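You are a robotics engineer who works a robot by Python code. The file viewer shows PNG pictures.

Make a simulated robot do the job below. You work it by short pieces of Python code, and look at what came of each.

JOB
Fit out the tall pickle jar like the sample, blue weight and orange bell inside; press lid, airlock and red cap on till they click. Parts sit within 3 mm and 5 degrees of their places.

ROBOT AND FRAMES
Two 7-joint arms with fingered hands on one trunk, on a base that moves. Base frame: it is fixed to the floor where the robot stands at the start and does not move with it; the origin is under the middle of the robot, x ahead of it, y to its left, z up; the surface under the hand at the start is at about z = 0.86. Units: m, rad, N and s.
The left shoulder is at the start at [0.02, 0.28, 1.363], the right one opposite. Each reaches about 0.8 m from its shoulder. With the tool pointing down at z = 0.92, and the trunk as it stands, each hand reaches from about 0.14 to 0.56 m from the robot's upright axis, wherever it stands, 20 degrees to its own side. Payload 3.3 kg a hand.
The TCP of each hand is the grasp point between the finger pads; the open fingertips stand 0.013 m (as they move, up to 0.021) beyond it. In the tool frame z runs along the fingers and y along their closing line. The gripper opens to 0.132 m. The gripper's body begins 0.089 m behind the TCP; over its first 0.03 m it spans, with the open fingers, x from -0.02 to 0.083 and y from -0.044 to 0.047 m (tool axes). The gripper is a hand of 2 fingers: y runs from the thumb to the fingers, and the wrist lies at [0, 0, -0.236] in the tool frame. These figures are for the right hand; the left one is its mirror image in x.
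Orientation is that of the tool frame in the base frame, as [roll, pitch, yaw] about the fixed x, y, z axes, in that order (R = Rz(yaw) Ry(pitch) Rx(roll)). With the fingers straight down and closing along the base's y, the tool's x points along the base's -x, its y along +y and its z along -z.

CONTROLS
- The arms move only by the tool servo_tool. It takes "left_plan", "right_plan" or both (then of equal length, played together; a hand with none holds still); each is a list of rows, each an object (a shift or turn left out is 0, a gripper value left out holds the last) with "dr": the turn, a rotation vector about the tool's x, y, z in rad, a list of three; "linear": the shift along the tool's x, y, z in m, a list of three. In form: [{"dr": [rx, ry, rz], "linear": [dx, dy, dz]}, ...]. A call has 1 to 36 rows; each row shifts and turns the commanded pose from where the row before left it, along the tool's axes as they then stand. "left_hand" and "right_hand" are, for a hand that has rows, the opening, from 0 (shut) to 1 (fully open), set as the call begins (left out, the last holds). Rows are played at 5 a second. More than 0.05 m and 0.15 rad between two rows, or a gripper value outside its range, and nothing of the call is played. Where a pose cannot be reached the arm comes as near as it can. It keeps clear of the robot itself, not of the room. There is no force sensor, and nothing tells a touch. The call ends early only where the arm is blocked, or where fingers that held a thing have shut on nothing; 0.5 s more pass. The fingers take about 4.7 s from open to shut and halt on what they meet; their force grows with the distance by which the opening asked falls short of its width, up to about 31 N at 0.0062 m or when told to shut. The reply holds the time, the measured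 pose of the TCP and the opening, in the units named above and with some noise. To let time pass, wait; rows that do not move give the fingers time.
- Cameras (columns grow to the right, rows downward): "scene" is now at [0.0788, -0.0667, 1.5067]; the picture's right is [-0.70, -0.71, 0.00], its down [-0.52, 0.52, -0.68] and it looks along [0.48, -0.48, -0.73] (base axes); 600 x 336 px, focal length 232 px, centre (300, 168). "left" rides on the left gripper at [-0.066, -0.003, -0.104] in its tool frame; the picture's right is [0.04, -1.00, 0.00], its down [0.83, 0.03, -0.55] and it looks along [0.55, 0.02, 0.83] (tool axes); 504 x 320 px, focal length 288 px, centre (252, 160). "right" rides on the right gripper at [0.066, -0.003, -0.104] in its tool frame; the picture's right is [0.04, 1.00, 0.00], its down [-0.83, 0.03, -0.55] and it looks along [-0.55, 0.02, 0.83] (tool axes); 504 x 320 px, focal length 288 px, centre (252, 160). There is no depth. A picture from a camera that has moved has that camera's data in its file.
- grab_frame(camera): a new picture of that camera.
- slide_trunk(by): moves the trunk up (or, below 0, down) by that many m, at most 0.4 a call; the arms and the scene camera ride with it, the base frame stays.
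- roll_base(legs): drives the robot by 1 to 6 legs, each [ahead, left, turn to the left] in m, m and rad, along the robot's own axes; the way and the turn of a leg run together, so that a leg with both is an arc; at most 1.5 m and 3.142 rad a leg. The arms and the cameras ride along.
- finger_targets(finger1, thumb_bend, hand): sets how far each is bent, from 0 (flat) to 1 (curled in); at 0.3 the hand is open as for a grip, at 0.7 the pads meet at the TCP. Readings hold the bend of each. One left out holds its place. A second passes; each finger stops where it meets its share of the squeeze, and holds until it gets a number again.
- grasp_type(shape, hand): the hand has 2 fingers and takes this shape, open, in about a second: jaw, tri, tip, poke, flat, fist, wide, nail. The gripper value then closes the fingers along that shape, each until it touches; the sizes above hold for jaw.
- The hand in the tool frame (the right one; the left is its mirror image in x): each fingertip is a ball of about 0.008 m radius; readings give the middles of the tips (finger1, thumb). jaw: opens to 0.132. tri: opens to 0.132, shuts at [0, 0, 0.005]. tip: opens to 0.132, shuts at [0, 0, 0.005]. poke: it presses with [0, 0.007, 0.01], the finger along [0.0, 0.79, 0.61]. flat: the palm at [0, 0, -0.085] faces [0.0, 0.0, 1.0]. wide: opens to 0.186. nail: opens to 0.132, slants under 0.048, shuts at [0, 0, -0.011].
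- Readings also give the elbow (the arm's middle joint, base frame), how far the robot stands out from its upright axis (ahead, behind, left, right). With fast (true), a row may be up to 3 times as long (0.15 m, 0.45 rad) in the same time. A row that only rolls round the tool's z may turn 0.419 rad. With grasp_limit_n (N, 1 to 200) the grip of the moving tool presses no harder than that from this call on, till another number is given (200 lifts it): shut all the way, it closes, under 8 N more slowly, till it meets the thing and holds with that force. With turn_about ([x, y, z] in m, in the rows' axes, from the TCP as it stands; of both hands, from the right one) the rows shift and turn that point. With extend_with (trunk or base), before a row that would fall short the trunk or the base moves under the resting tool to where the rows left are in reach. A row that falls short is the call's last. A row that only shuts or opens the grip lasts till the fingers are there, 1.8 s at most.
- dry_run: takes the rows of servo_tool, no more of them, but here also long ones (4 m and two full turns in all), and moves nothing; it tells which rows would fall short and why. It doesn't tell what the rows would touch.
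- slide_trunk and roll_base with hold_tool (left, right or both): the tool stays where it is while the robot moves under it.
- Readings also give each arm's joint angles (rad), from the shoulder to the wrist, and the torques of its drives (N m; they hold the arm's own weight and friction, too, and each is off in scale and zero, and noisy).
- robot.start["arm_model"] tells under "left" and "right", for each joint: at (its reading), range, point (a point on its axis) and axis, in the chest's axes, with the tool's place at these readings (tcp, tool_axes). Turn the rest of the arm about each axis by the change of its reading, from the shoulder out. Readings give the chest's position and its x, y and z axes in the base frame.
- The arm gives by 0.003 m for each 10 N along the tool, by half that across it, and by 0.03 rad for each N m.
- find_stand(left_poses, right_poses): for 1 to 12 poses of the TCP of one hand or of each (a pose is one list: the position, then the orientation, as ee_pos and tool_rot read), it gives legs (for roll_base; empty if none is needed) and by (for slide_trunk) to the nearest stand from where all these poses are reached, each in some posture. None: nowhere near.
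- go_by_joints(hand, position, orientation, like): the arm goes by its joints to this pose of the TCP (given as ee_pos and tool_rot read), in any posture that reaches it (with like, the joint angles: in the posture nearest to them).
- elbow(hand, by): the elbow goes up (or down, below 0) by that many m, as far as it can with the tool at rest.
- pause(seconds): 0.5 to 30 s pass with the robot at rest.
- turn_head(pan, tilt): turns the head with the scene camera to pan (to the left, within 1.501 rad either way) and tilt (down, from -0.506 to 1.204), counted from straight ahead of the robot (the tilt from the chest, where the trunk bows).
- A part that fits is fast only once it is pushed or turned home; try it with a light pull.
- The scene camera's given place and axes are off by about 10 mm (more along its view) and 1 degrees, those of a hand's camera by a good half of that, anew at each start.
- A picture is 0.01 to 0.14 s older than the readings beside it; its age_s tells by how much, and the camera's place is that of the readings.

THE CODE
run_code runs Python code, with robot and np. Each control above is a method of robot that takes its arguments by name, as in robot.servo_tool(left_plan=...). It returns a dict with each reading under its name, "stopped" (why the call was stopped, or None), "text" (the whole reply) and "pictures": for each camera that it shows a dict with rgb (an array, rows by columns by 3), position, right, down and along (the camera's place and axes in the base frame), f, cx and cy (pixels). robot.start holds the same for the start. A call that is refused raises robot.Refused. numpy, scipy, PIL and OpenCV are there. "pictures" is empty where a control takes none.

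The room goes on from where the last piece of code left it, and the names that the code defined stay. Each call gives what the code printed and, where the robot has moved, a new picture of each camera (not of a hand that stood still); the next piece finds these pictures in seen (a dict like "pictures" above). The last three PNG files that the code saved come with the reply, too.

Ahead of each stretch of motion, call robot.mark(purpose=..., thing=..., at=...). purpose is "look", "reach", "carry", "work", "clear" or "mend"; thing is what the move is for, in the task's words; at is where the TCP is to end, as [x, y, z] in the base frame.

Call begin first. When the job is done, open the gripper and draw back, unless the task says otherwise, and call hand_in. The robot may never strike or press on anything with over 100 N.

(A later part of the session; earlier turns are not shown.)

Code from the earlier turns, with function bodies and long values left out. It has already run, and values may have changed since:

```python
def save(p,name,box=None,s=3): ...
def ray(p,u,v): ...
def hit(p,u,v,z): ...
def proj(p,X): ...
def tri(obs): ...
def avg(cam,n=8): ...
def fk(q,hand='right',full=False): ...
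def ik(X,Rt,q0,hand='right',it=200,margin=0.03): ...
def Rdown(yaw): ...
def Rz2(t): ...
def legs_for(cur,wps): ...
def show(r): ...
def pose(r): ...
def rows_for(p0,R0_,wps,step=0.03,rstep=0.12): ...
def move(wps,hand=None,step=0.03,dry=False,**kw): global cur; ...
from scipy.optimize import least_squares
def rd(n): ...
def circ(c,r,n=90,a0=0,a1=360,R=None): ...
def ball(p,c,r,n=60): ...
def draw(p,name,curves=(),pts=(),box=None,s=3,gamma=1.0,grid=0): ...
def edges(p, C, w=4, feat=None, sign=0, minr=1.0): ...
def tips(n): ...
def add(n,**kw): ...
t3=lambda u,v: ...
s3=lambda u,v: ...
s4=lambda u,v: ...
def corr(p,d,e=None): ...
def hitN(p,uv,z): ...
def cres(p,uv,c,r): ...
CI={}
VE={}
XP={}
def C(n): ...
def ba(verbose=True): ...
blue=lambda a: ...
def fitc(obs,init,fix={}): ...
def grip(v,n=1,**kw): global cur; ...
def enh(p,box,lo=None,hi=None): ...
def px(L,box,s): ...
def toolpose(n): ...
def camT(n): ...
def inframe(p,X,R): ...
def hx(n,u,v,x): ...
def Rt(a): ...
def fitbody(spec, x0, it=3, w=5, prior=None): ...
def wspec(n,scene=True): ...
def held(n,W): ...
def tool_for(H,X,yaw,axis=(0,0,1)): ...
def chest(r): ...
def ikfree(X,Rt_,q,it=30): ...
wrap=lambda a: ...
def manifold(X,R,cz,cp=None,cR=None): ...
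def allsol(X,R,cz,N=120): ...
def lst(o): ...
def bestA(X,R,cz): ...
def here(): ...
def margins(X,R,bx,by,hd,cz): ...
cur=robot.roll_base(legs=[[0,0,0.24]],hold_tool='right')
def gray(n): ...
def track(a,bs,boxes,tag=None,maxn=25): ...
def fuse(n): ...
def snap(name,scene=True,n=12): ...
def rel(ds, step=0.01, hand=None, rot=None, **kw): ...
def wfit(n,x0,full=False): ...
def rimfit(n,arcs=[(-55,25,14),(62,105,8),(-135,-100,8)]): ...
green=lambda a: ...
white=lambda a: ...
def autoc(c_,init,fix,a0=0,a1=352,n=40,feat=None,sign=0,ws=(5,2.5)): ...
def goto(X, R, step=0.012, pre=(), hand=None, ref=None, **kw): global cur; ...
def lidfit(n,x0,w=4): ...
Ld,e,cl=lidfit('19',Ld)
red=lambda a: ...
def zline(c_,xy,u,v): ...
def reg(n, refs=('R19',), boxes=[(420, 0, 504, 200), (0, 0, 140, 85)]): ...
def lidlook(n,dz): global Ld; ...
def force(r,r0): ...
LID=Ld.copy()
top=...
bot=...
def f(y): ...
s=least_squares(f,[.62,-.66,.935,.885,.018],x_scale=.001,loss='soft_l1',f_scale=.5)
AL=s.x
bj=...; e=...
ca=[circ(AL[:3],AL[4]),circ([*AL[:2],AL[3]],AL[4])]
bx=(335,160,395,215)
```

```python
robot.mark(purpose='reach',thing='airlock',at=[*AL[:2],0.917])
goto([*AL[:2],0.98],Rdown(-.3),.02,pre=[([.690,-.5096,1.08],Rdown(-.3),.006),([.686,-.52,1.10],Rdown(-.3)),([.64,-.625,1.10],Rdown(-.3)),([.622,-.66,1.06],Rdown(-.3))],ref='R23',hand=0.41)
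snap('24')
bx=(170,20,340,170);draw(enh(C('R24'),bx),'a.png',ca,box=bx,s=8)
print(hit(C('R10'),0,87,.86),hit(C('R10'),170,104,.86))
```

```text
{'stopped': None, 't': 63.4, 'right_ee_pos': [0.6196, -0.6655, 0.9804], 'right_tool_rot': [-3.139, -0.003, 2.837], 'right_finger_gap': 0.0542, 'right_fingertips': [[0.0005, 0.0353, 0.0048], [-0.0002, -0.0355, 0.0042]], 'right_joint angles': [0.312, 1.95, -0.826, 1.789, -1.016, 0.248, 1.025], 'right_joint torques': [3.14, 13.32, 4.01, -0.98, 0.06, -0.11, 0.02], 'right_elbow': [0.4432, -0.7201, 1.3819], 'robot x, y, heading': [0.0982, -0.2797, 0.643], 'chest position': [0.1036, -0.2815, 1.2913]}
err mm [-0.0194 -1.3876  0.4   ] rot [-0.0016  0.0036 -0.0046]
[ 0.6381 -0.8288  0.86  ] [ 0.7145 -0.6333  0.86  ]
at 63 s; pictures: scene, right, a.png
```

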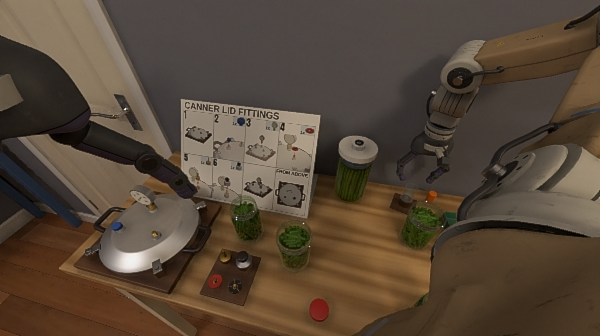

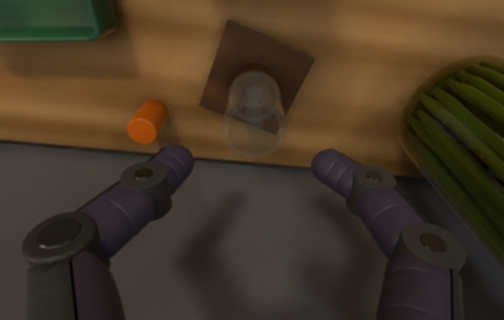

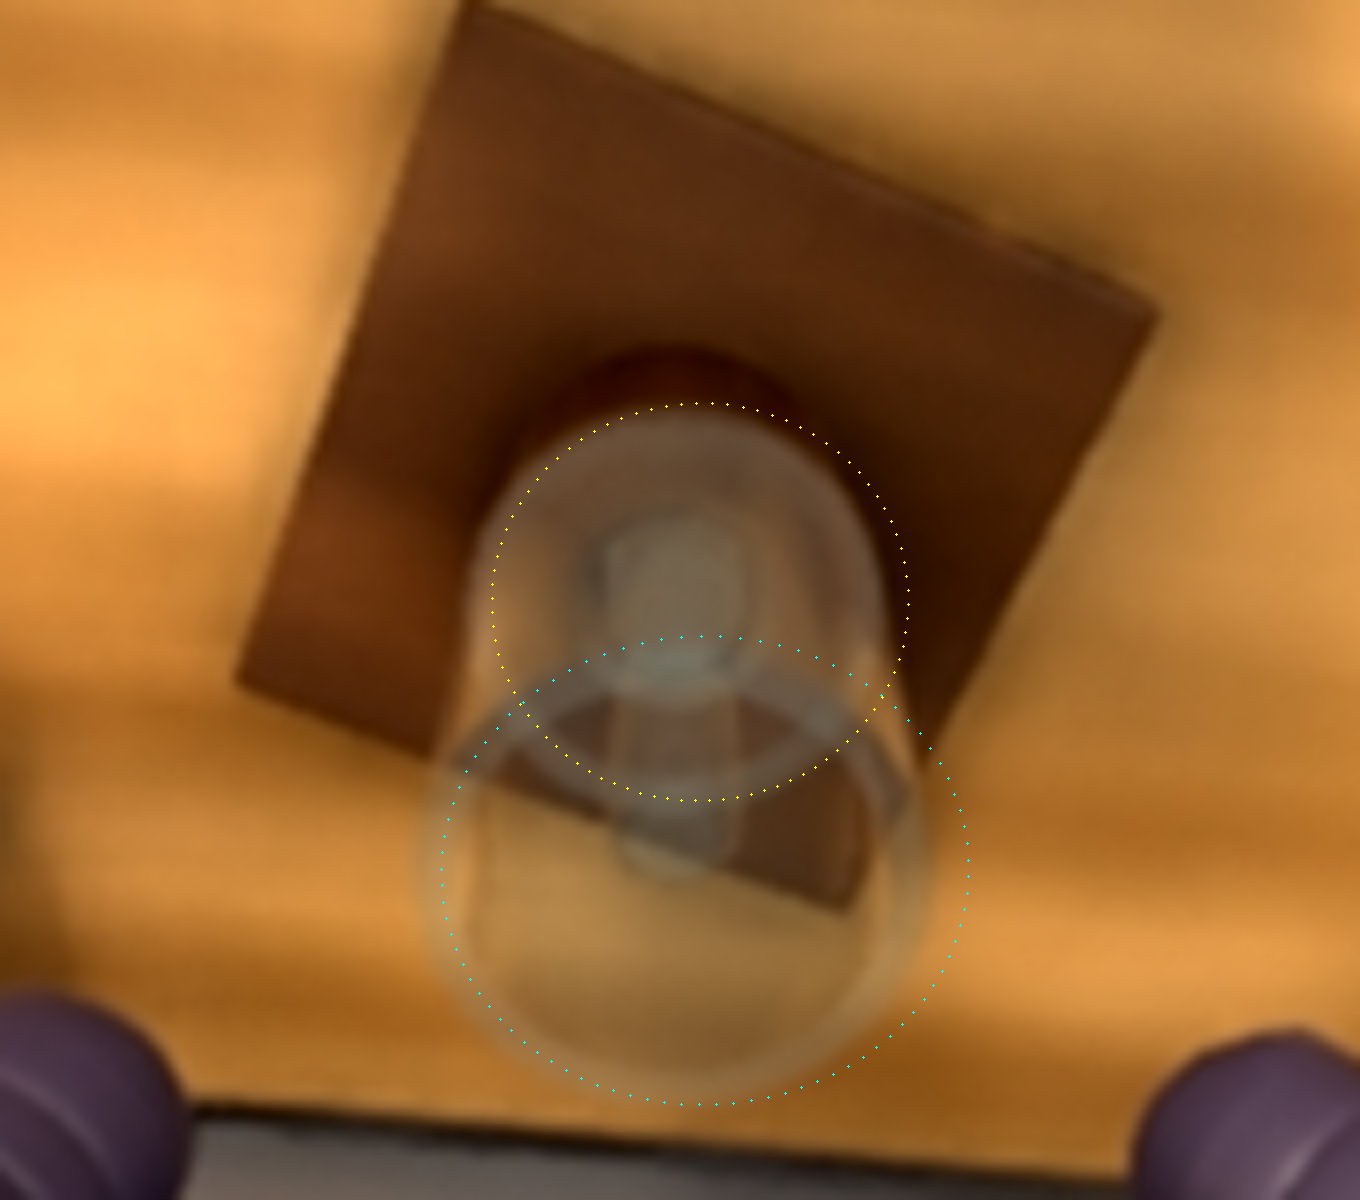

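```python
q8=lambda u,v:(170+u/8,20+v/8)
add('st1',R24=q8(1163,311));add('st2',R24=q8(850,914));add('st3',R24=q8(231,683));add('st4',R24=q8(468,-10),R8=t3(686,105))
orange=lambda a:(a[...,0]-a[...,2])
ba(False)
xb=[*XP['bell'],.0105]
for w in (4,2.5):
    Eb={n:edges(C(n),circ(xb[:3],xb[3],16,a0,a1),w,orange,-1) for n,a0,a1 in [('R24',-130,20),('R10',-165,-15),('R9',-165,-15),('R8',-130,-10),('S8',-120,30),('S10',-120,30)]}
    xb,e=fitc([(C(n),uv) for n,uv in Eb.items()],xb);print(xb,e)
CI['bellc']=dict(init=xb,obs=Eb)
topR24=px([(420,870),(432,790),(470,730),(560,668),(675,645),(790,672),(880,735),(925,820),(928,920),(880,1020),(790,1085),(680,1107),(570,1088),(480,1030),(432,950)],(170,20),8)
botR24=px([(466,600),(485,520),(530,462),(600,422),(675,410),(750,424),(820,466),(865,525),(884,600),(675,803),(580,780),(770,782)],(170,20),8)
CI['altop']=dict(init=[*AL[:3],.018],obs=dict(R10=top[0][1],R11=top[1][1],R24=topR24))
CI['albot']=dict(init=[*AL[:2],AL[3],.018],obs=dict(R10=bot[0][1],R11=bot[1][1],S8=bot[2][1],R24=botR24))
ba(False)
print(toolpose('R24')[0],VE['R24']*1e3)
ca=[circ(CI[k]['init'][:3],CI[k]['init'][3]) for k in ['altop','albot','bellc']]+[circ([*CI['bellc']['init'][:2],.859],CI['bellc']['init'][3])]
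bx=(115,50,305,170);draw(enh(C('R24'),bx),'a.png',ca,box=bx,s=8)
```

```text
disc [0.884  0.0751 0.8699 0.0414] [0.001  0.0007 0.0017 0.0003] {'R2': 0.11, 'R3': 0.16, 'R4': 0.21, 'S4': 0.4}
knobc [0.8835 0.0756 0.8951 0.0137] [0.001  0.0006 0.0016 0.0002] {'R2': 0.18, 'R3': 0.27, 'R4': 0.23, 'R5': 0.15, 'R6': 0.24}
rim [ 0.6907 -0.5096  1.0469  0.0464] [0.0009 0.0007 0.0013 0.0002] {'R8': 0.51, 'S8': 0.41, 'R10': 0.13}
tips [ 0.6906 -0.5099  1.      0.043 ] [0.001  0.0007 0.0013 0.0002] {'R8': 0.39, 'S8': 0.31, 'R0': 0.53}
rimo [ 0.6908 -0.5097  1.0468  0.048 ] [0.0009 0.0007 0.0013 0.0002] {'R11': 0.94, 'R10': 0.21, 'R8': 0.48, 'R12': 0.74, 'R14': 0.21}
rimi [ 0.6911 -0.5097  1.0469  0.0445] [0.0009 0.0007 0.0012 0.0002] {'R11': 0.89, 'R10': 0.13, 'R8': 0.36, 'R12': 1.4}
lid [ 0.5311 -0.4835  0.8736  0.0523] [0.0009 0.0007 0.0013 0.0002] {'R0': 0.08, 'S8': 0.1, 'S10': 0.09, 'S11': 0.1, 'S0': 0.15, 'R8': 0.08, 'R15': 0.19, 'R16': 0.25}
R [ 0.0007 -0.0083 -0.002  -0.0078 -0.0095  0.0026] [0.0006 0.0006 0.0013 0.0017 0.0019 0.0016]
S [-0.0098 -0.0045  0.0061  0.0038 -0.0142 -0.0099] [0.0014 0.0019 0.0015 0.0026 0.0018 0.0014]
cost 229.50310061297884 979
[ 0.622  -0.7528  0.895   0.0105] 0.12
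[ 0.622  -0.7529  0.895   0.0105] 0.12
disc [0.884  0.0751 0.8699 0.0414] [0.001  0.0007 0.0016 0.0003] {'R2': 0.11, 'R3': 0.16, 'R4': 0.21, 'S4': 0.4}
knobc [0.8834 0.0756 0.8951 0.0137] [0.001  0.0006 0.0016 0.0002] {'R2': 0.18, 'R3': 0.27, 'R4': 0.23, 'R5': 0.15, 'R6': 0.24}
rim [ 0.6906 -0.5096  1.0471  0.0464] [0.0009 0.0007 0.0013 0.0002] {'R8': 0.51, 'S8': 0.42, 'R10': 0.14}
tips [ 0.6906 -0.5098  1.      0.043 ] [0.001  0.0007 0.0013 0.0002] {'R8': 0.39, 'S8': 0.29, 'R0': 0.53}
rimo [ 0.6908 -0.5096  1.0469  0.048 ] [0.0009 0.0007 0.0012 0.0002] {'R11': 0.95, 'R10': 0.21, 'R8': 0.48, 'R12': 0.75, 'R14': 0.21}
rimi [ 0.6911 -0.5097  1.0469  0.0446] [0.0009 0.0007 0.0012 0.0002] {'R11': 0.87, 'R10': 0.15, 'R8': 0.37, 'R12': 1.4}
lid [ 0.5311 -0.4835  0.8735  0.0523] [0.0009 0.0007 0.0013 0.0002] {'R0': 0.09, 'S8': 0.1, 'S10': 0.09, 'S11': 0.1, 'S0': 0.15, 'R8': 0.1, 'R15': 0.18, 'R16': 0.25}
bellc [ 0.6222 -0.7531  0.8946  0.0105] [0.0009 0.0009 0.0014 0.0002] {'R24': 0.05, 'R10': 0.08, 'R9': 0.07, 'R8': 0.03, 'S8': 0.11, 'S10': 0.06}
altop [ 0.6201 -0.6659  0.9406  0.018 ] [0.0009 0.0007 0.0012 0.0001] {'R10': 0.18, 'R11': 0.31, 'R24': 0.26}
albot [ 0.6198 -0.666   0.8901  0.0183] [0.0009 0.0008 0.0013 0.0001] {'R10': 0.11, 'R11': 0.11, 'S8': 0.11, 'R24': 0.2}
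R [ 0.0006 -0.0084 -0.0021 -0.0082 -0.0089  0.0022] [0.0006 0.0006 0.0013 0.0016 0.0017 0.0015]
S [-0.0098 -0.0047  0.006   0.0035 -0.0143 -0.0097] [0.0014 0.0018 0.0015 0.0025 0.0017 0.0013]
cost 240.95041058979328 1124
[ 0.6188 -0.6651  0.9798] [ 0.3283 -0.3693 -0.3666  0.5939  0.3048 -0.4239]
at 63 s; pictures: a.png
```

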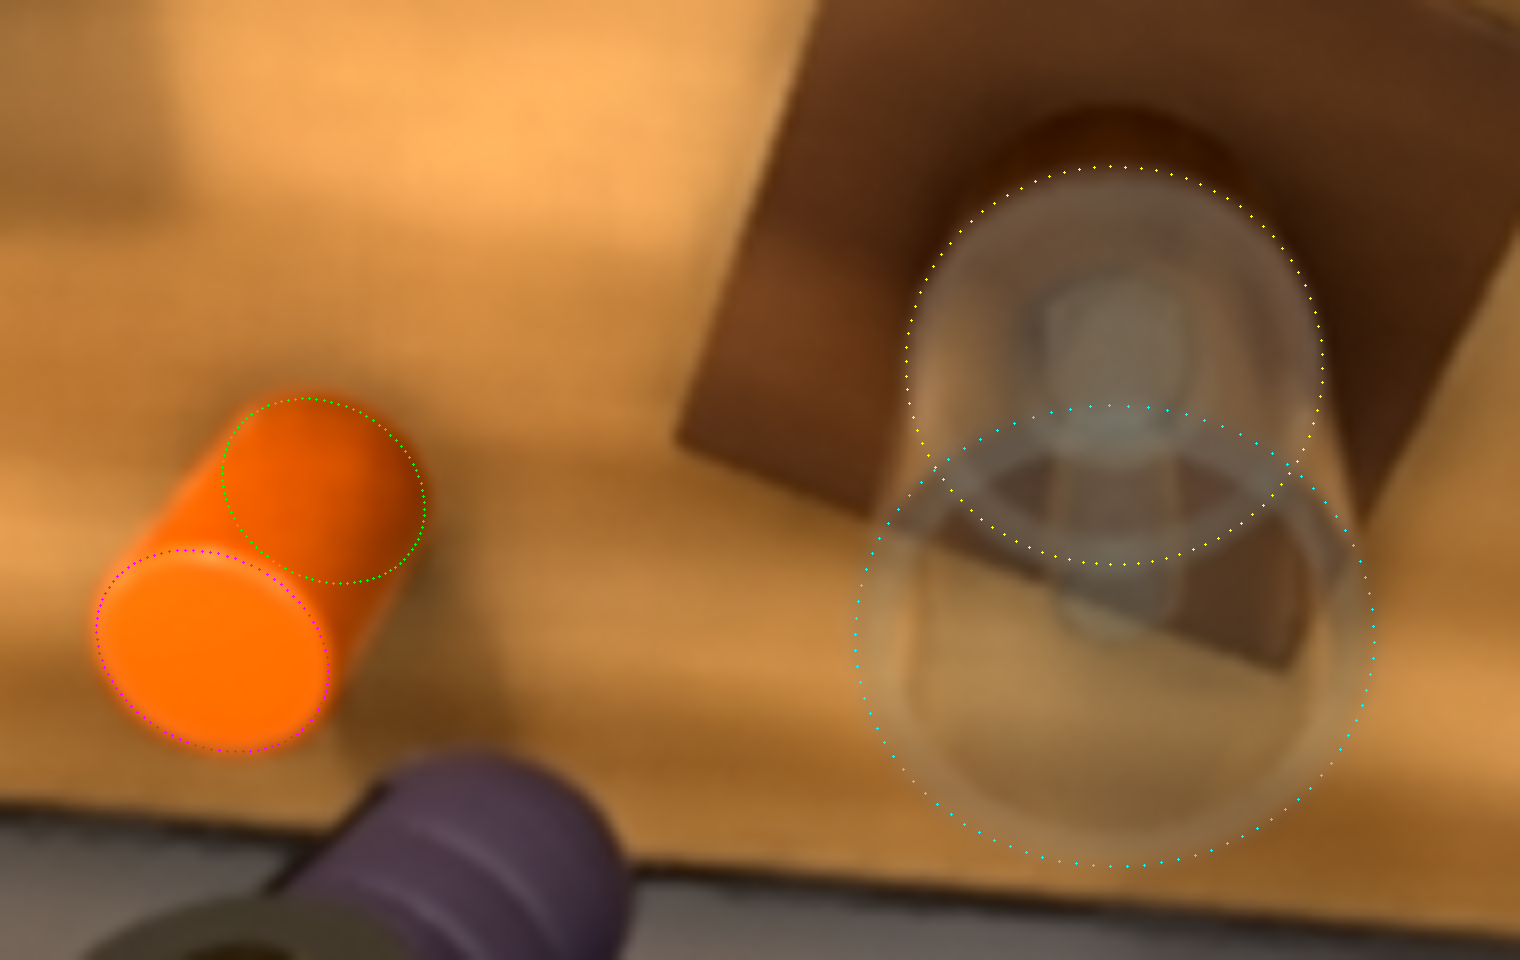

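```python
goto([.6200,-.6650,.918],Rdown(-.3),.012,pre=[([.62,-.665,.945],Rdown(-.3),.02)],ref='R24',grasp_limit_n=20)
snap('25');p,R=toolpose('R25');print(p)
bx=(130,60,380,290);draw(enh(C('R25'),bx),'a.png',ca[:2]+[circ([.62,-.666,.911],.018)],box=bx,s=5)
```

```text
{'stopped': None, 't': 65.5, 'right_ee_pos': [0.6228, -0.6641, 0.9164], 'right_tool_rot': [-3.137, 0.006, 2.846], 'right_finger_gap': 0.0542, 'right_fingertips': [[0.0005, 0.0353, 0.0048], [-0.0002, -0.0355, 0.0042]], 'right_joint angles': [0.264, 1.801, -0.888, 1.705, -0.923, 0.134, 0.99], 'right_joint torques': [2.7, 13.19, 4.26, -0.86, -0.08, 0.09, -0.05], 'right_elbow': [0.4594, -0.7213, 1.3403], 'robot x, y, heading': [0.0982, -0.2797, 0.643], 'chest position': [0.1036, -0.2813, 1.2913]}
err mm [ 2.8  0.9 -1.6] rot [-0.0062 -0.0044  0.0044]
[ 0.6223 -0.6638  0.9165]
at 65 s; pictures: scene, right, a.png
```

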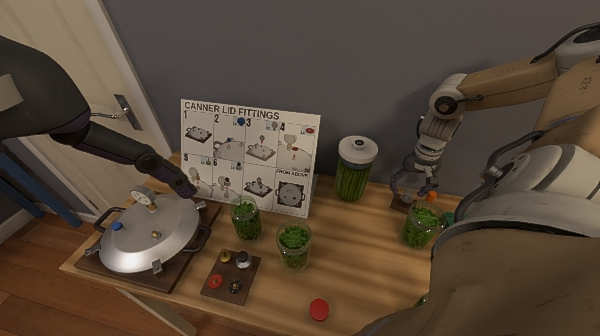

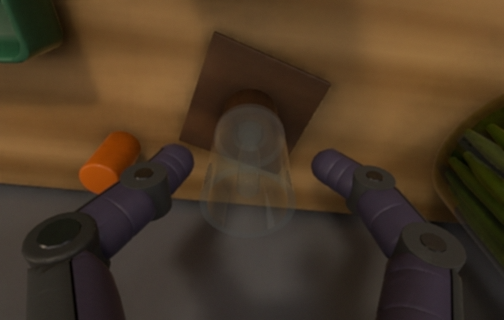

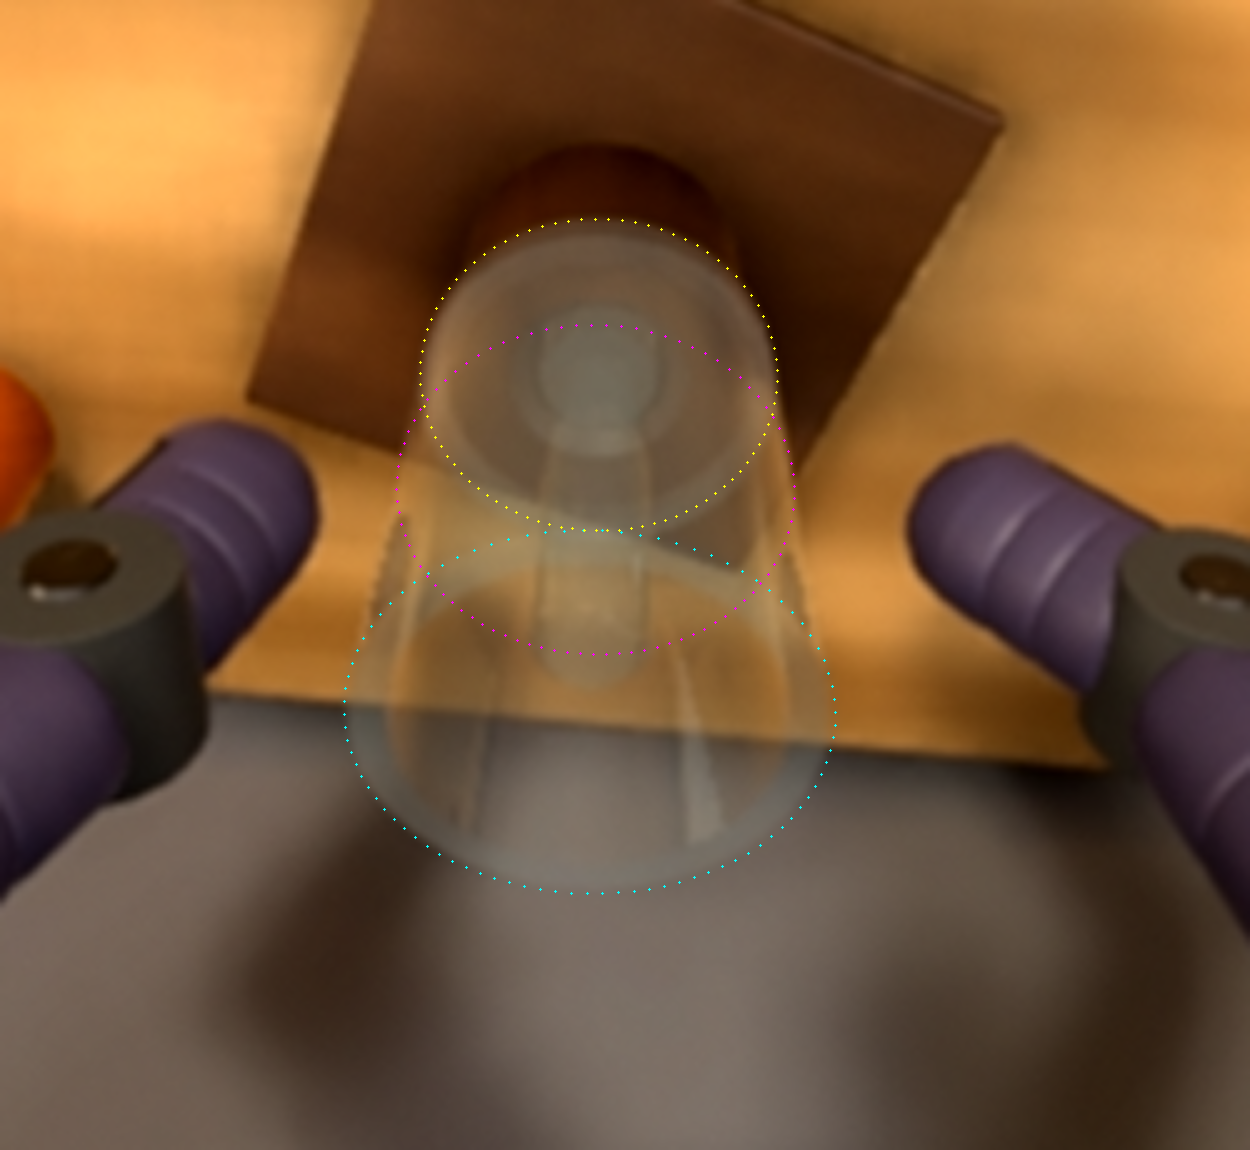

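```python
def alfit(n,x0,w=3,prior=None):
    c_=C('R'+n);s=[(c_,0,.0183,100,225,white,-1),(c_,.0505,.018,-115,80,None,0)]
    return fitbody(s,x0,w=w,prior=prior)
A,e,cA=alfit('25',[.62,-.666,.890,0,0]);print(A,e,R.T@(A[:3]-p))
rel([(-.0021,-.001,0),(-.0021,-.001,0),(-.0021,-.001,0)],hand=0,grasp_limit_n=18)
snap('26',scene=False);p,R=toolpose('R26')
A,e,cA=alfit('26',A);print(A,e,p,R.T@(A[:3]-p),force(cur,rd('R25')))
draw(enh(C('R26'),bx),'a.png',cA,box=bx,s=5)
```

```text
[ 0.6202 -0.6661  0.8889  0.0039  0.0175] 0.17 [ 0.0015 -0.0027  0.0276]
{'stopped': None, 't': 66.5, 'right_ee_pos': [0.6194, -0.6646, 0.9178], 'right_tool_rot': [-3.137, 0.004, 2.846], 'right_finger_gap': 0.032, 'right_fingertips': [[0.0, 0.0245, 0.0062], [-0.0003, -0.0236, 0.0045]], 'right_joint angles': [0.265, 1.812, -0.904, 1.717, -0.908, 0.136, 0.995], 'right_joint torques': [3.18, 13.71, 3.89, -0.61, 0.01, 0.04, 0.0], 'right_elbow': [0.4585, -0.7238, 1.3422], 'robot x, y, heading': [0.0982, -0.2797, 0.643], 'chest position': [0.1035, -0.2813, 1.2913]}
err mm [-1.3  0.5  1.4] rot [0.0006 0.0019 0.    ]
[ 0.6197 -0.6657  0.8902  0.      0.0117] 0.19 [ 0.6191 -0.6649  0.9178] [-0.0007 -0.0005  0.0276] [ 0.2 -0.  -0.6]
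at 66 s; pictures: scene, right, a.png
```

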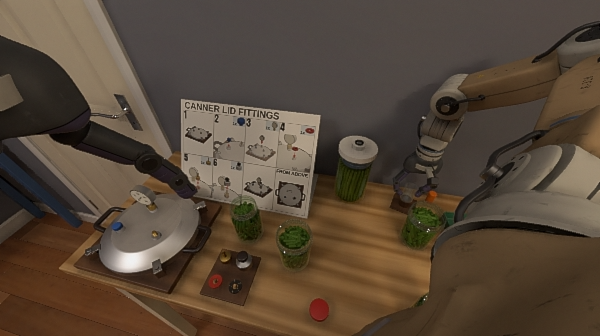

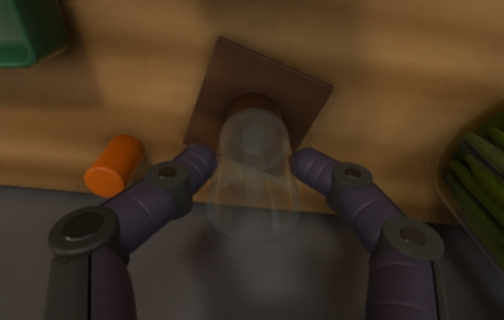

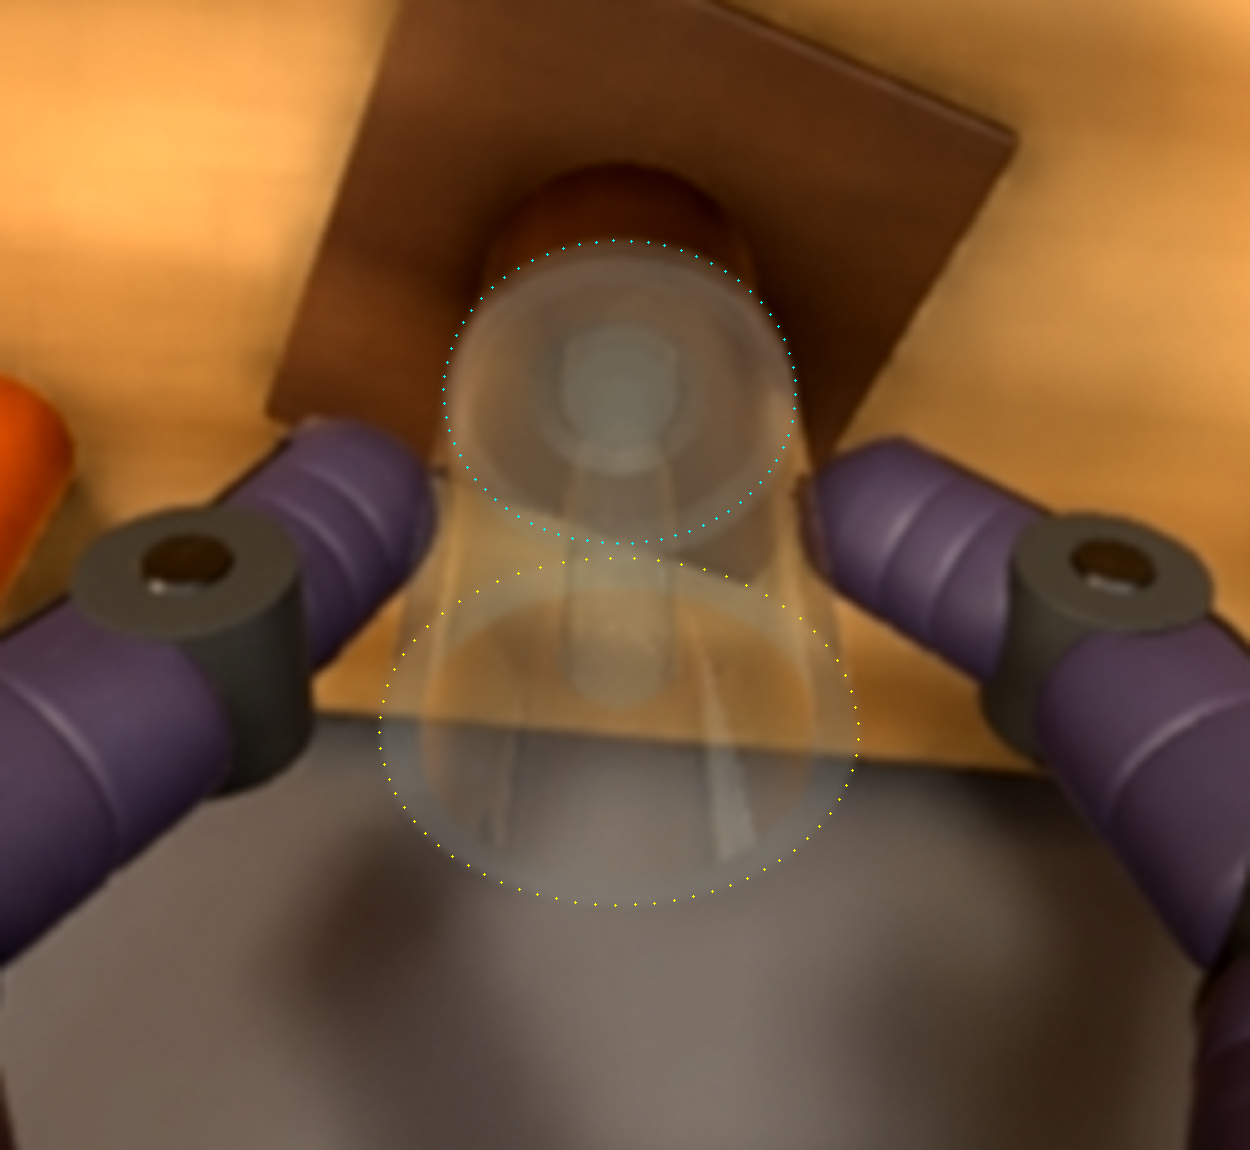

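```python
A26=A.copy();H26=held('R26',A)
robot.mark(purpose='carry',thing='airlock',at=[0.69,-0.51,1.094])
rel([(0,0,.002),(0,0,.034,.008),(0,0,.10,.025)])
snap('27',n=24);p,R=toolpose('R27')
A,e,cA=alfit('27',[*(p+R@H26[0]),0,0.01]);print(A,e,p,R.T@(A[:3]-p),force(cur,rd('R24')))
bx=(130,40,380,270);draw(enh(C('R27'),bx),'a.png',cA,box=bx,s=5)
u,v=proj(C('S27'),A[:3]).astype(int);b_=(u-25,v-35,u+30,v+25);draw(enh(C('S27'),b_,50,120),'b.png',cA,box=b_,s=16)
```

```text
{'stopped': None, 't': 68.7, 'right_ee_pos': [0.6209, -0.6662, 1.0162], 'right_tool_rot': [-3.137, 0.004, 2.846], 'right_finger_gap': 0.032, 'right_fingertips': [[0.0005, 0.023, 0.0047], [0.0006, -0.0231, 0.0038]], 'right_joint angles': [0.33, 2.028, -0.771, 1.81, -1.07, 0.318, 1.014], 'right_joint torques': [2.06, 12.41, 4.44, -1.72, -0.06, 0.05, -0.02], 'right_elbow': [0.4315, -0.7217, 1.4047], 'robot x, y, heading': [0.0982, -0.2797, 0.643], 'chest position': [0.1035, -0.2814, 1.2913]}
err mm [ 1.5 -1.6 -1.6] rot [0. 0. 0.]
[ 0.6225 -0.6676  0.9893 -0.0006 -0.0063] 0.25 [ 0.6208 -0.6665  1.0164] [-0.0018 -0.0004  0.0271] [-0.4  0.1  0.9]
at 69 s; pictures: scene, right, a.png, b.png
```

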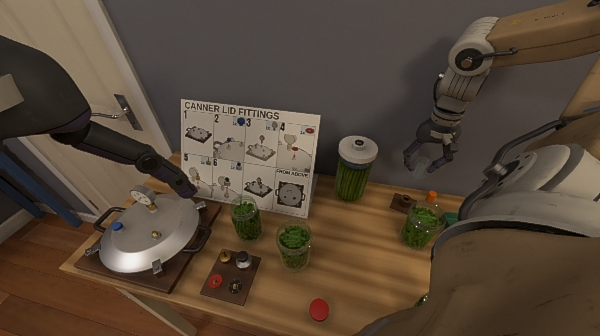

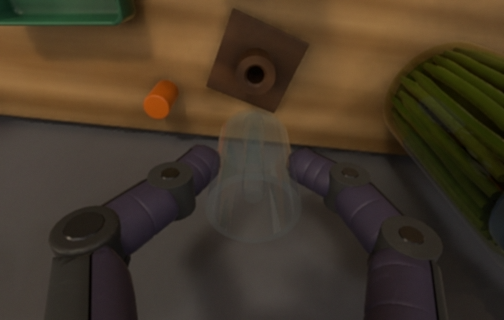

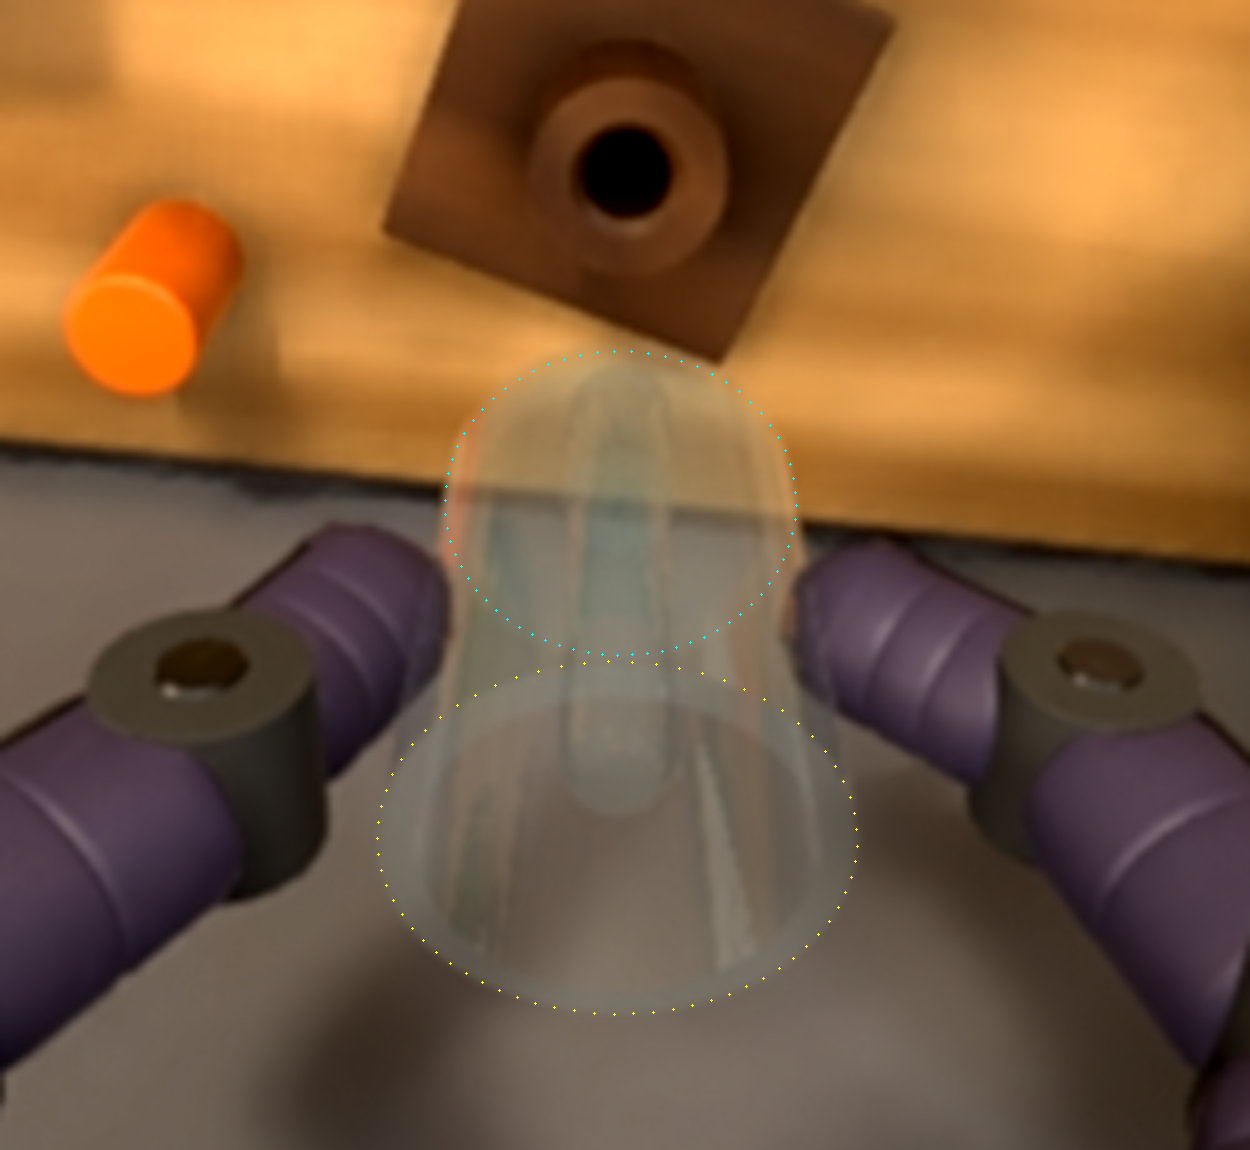

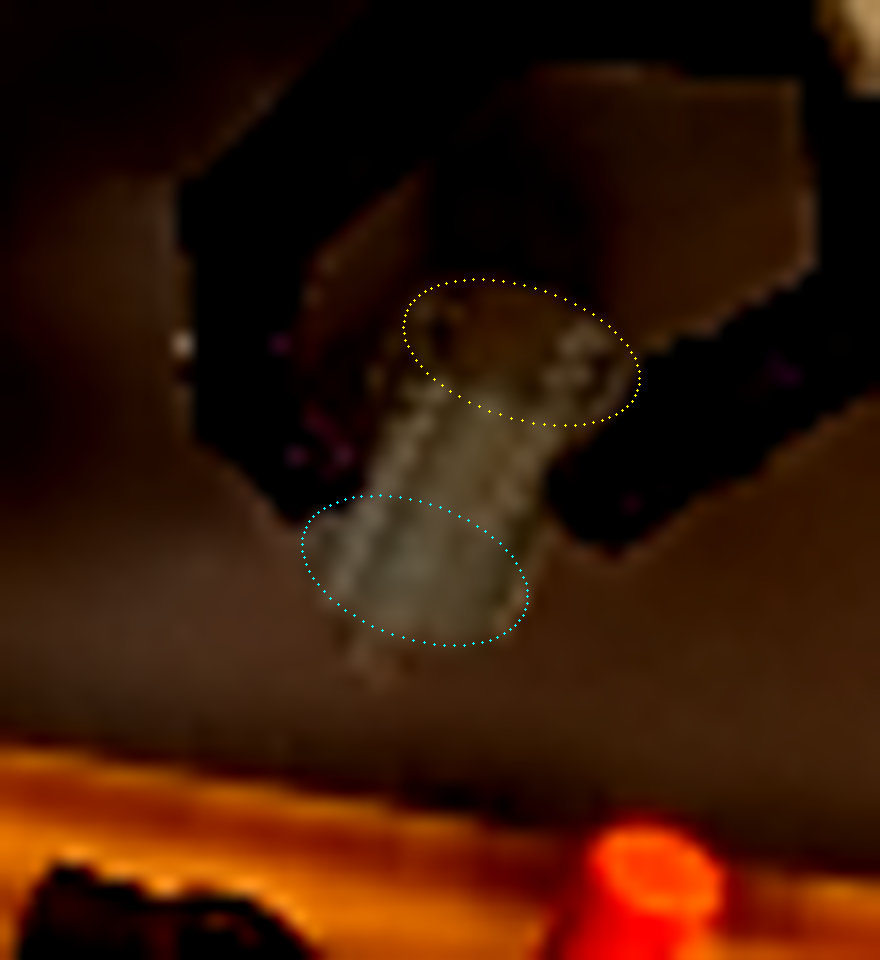

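```python
for L_ in [.018,.022,.026]:
    cc=circ(A[:3]-Rt(A[3:])[:,2]*L_,.005);print(L_,(proj(C('R27'),cc)[:,1].min()-40)*5,(proj(C('S27'),cc)[:,1].max()-b_[1])*16)
Ab=A.copy();Ab[4]-=.007
H=held('R27',Ab);JX=np.array([.6908,-.5096])
tg=tool_for(H,[*JX,1.098],-.3);print(tg[0])
goto(*tg,.01,pre=[([.63,-.645,1.10],tg[1]),([.65,-.60,1.135],tg[1]),([.68,-.53,1.138],tg[1])],ref='R27')
snap('28',n=24);p,R=toolpose('R28')
def lidfit2(n,x0,w=4,grom=True):
    c_=C('R'+n);s=[(c_,0,.0522,85,240,white,-1),(c_,0,.0522,45,85,white,-1),(c_,0,.0522,240,280,white,-1)]
    if grom:s.append((c_,.0143,.0121,0,354,white,1))
    return fitbody(s,np.r_[x0[:3],0,0],w=w,prior=[1,1,1,.003,.003])
Ld,e,cl=lidfit2('28',LID);print('lid',Ld,e)
A,e,cA=alfit('28',[*(p+R@H[0]),0,0.007]);print('air',A,e,p,R.T@(A[:3]-p),p+R@H[0])
bx=(130,10,380,260);draw(enh(C('R28'),bx),'a.png',cA+cl,box=bx,s=5)
draw(C('S28'),'b.png',cA,box=(320,80,400,190),s=10,gamma=.7)
```

```text
0.018 394.6190331844568 661.6499809775469
0.022 379.355552292369 677.3132068088516
0.026 364.69098352691174 692.8456192413587
[ 0.6895 -0.5086  1.1252]
{'stopped': None, 't': 71.5, 'right_ee_pos': [0.6904, -0.5088, 1.1277], 'right_tool_rot': [-3.141, -0.013, 2.838], 'right_finger_gap': 0.032, 'right_fingertips': [[0.0005, 0.023, 0.0047], [0.0006, -0.0231, 0.0038]], 'right_joint angles': [-0.379, 2.354, 0.058, 1.6, -1.087, 0.709, 1.339], 'right_joint torques': [8.5, 8.78, 3.19, -2.6, -0.01, -0.08, -0.03], 'right_elbow': [0.4896, -0.5929, 1.4736], 'robot x, y, heading': [0.0982, -0.2797, 0.643], 'chest position': [0.1048, -0.2798, 1.2917]}
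err mm [ 0.9092 -0.2159  2.5467] rot [ 0.0079  0.0023 -0.0036]
lid [ 0.6906 -0.5101  1.0524  0.0002 -0.0016] 0.25
air [ 0.6897 -0.5093  1.1004  0.0138  0.0361] 0.12 [ 0.6897 -0.5087  1.1272] [-0.0005 -0.0006  0.0268] [ 0.691  -0.5095  1.1   ]
at 72 s; pictures: scene, right, a.png, b.png
```

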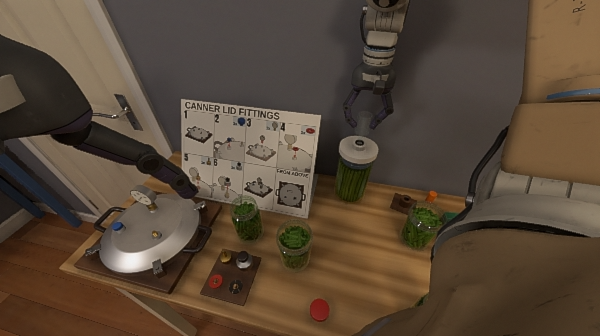

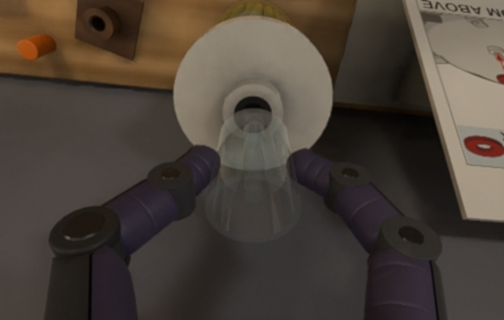

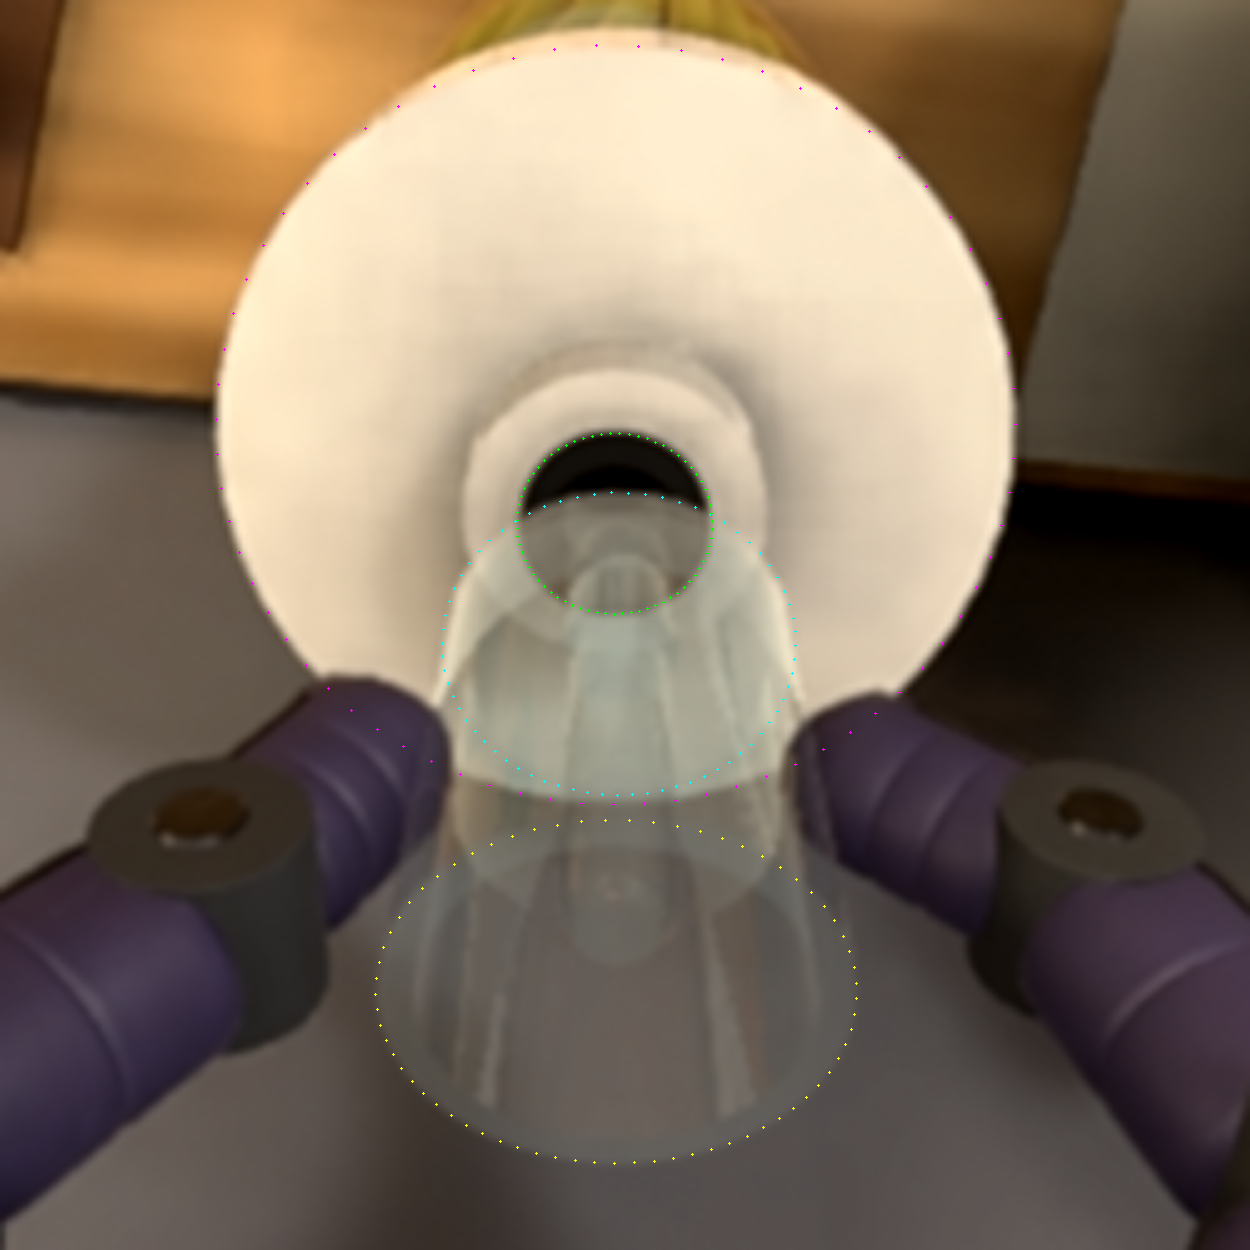

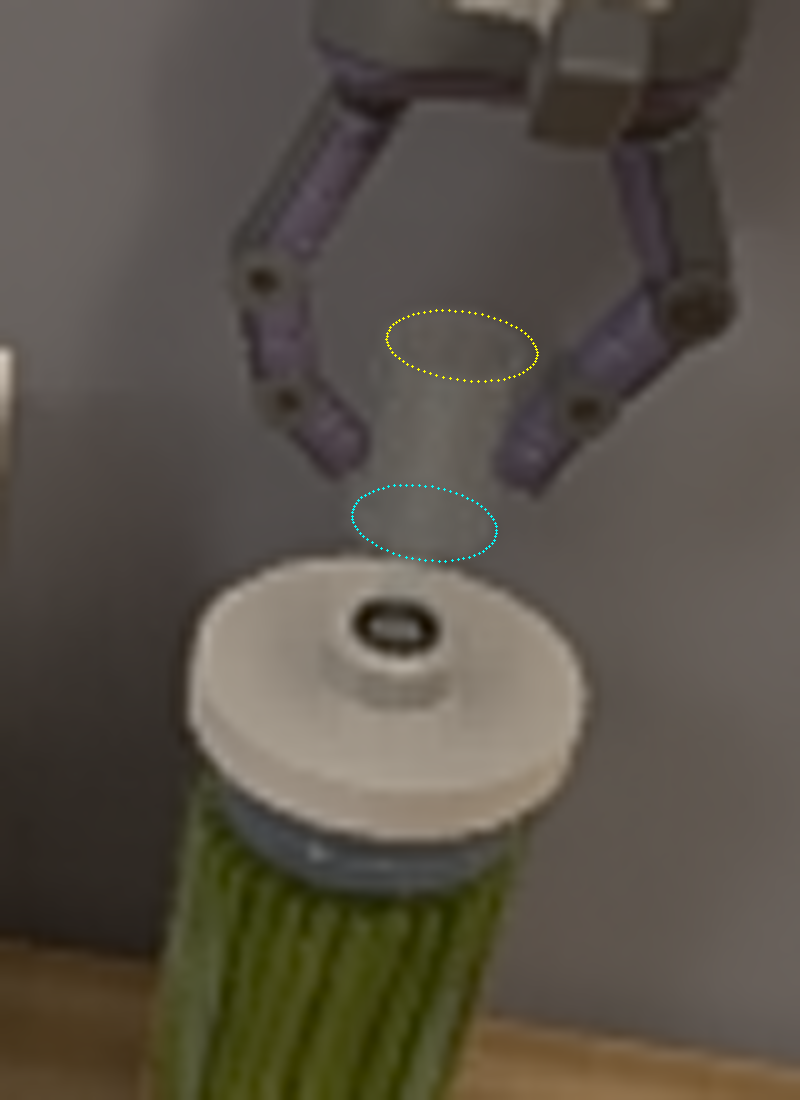

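```python
Ab=A.copy();Ab[4]-=.008;Ab[0]+=.0002
H=held('R28',Ab);tg=tool_for(H,[*Ld[:2],Ld[2]+.0145+.025+.002],-.3);print(tg[0]-p)
goto(*tg,.004,ref='R28')
def airlook(n,grom=True):
    global A,Ld
    snap(n,n=16);p,R=toolpose('R'+n)
    Ld,e,cl=lidfit2(n,LID,grom=grom);print('lid',Ld,e)
    A,e,cA=alfit(n,[*(p+R@H[0]),0,0.007]);print('air',A,e,'tcp',p,R.T@(A[:3]-p))
    print('tip-hole mm',(A[:3]-Rt(A[3:]-[0,.008])[:,2]*.025-Ld[:3]-[0,0,.0145])*1e3,'body over lid',A[2]-Ld[2],'F',force(cur,rd('R28')))
    bx=(130,10,380,260);draw(enh(C('R'+n),bx),'a.png',cA+cl,box=bx,s=5)
    b_=(330,95,390,170);draw(enh(C('S'+n),b_),'b.png',[],box=b_,s=12)
airlook('29')
```

```text
[-0.0001 -0.0004 -0.0066]
{'stopped': None, 't': 72.7, 'right_ee_pos': [0.689, -0.5084, 1.1209], 'right_tool_rot': [-3.138, 0.021, 2.847], 'right_finger_gap': 0.032, 'right_fingertips': [[0.0005, 0.023, 0.0047], [0.0006, -0.0231, 0.0038]], 'right_joint angles': [-0.36, 2.334, 0.063, 1.66, -1.077, 0.637, 1.372], 'right_joint torques': [8.43, 9.24, 3.49, -2.84, -0.01, -0.01, -0.01], 'right_elbow': [0.488, -0.5977, 1.4718], 'robot x, y, heading': [0.0982, -0.2797, 0.643], 'chest position': [0.1048, -0.2799, 1.2917]}
err mm [-0.6436  0.7209  0.2836] rot [ 0.0006 -0.0035  0.0054]
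lid [ 0.6902 -0.5099  1.0528 -0.0001 -0.0034] 0.25
air [ 0.6897 -0.5098  1.0941 -0.002   0.001 ] 0.15 tcp [ 0.6889 -0.5088  1.1208] [-0.0005 -0.0006  0.0267]
tip-hole mm [-0.3177  0.0447  1.7278] body over lid 0.04122710370205329 F [-0.2  0.2  1.3]
at 73 s; pictures: scene, right, a.png, b.png
```

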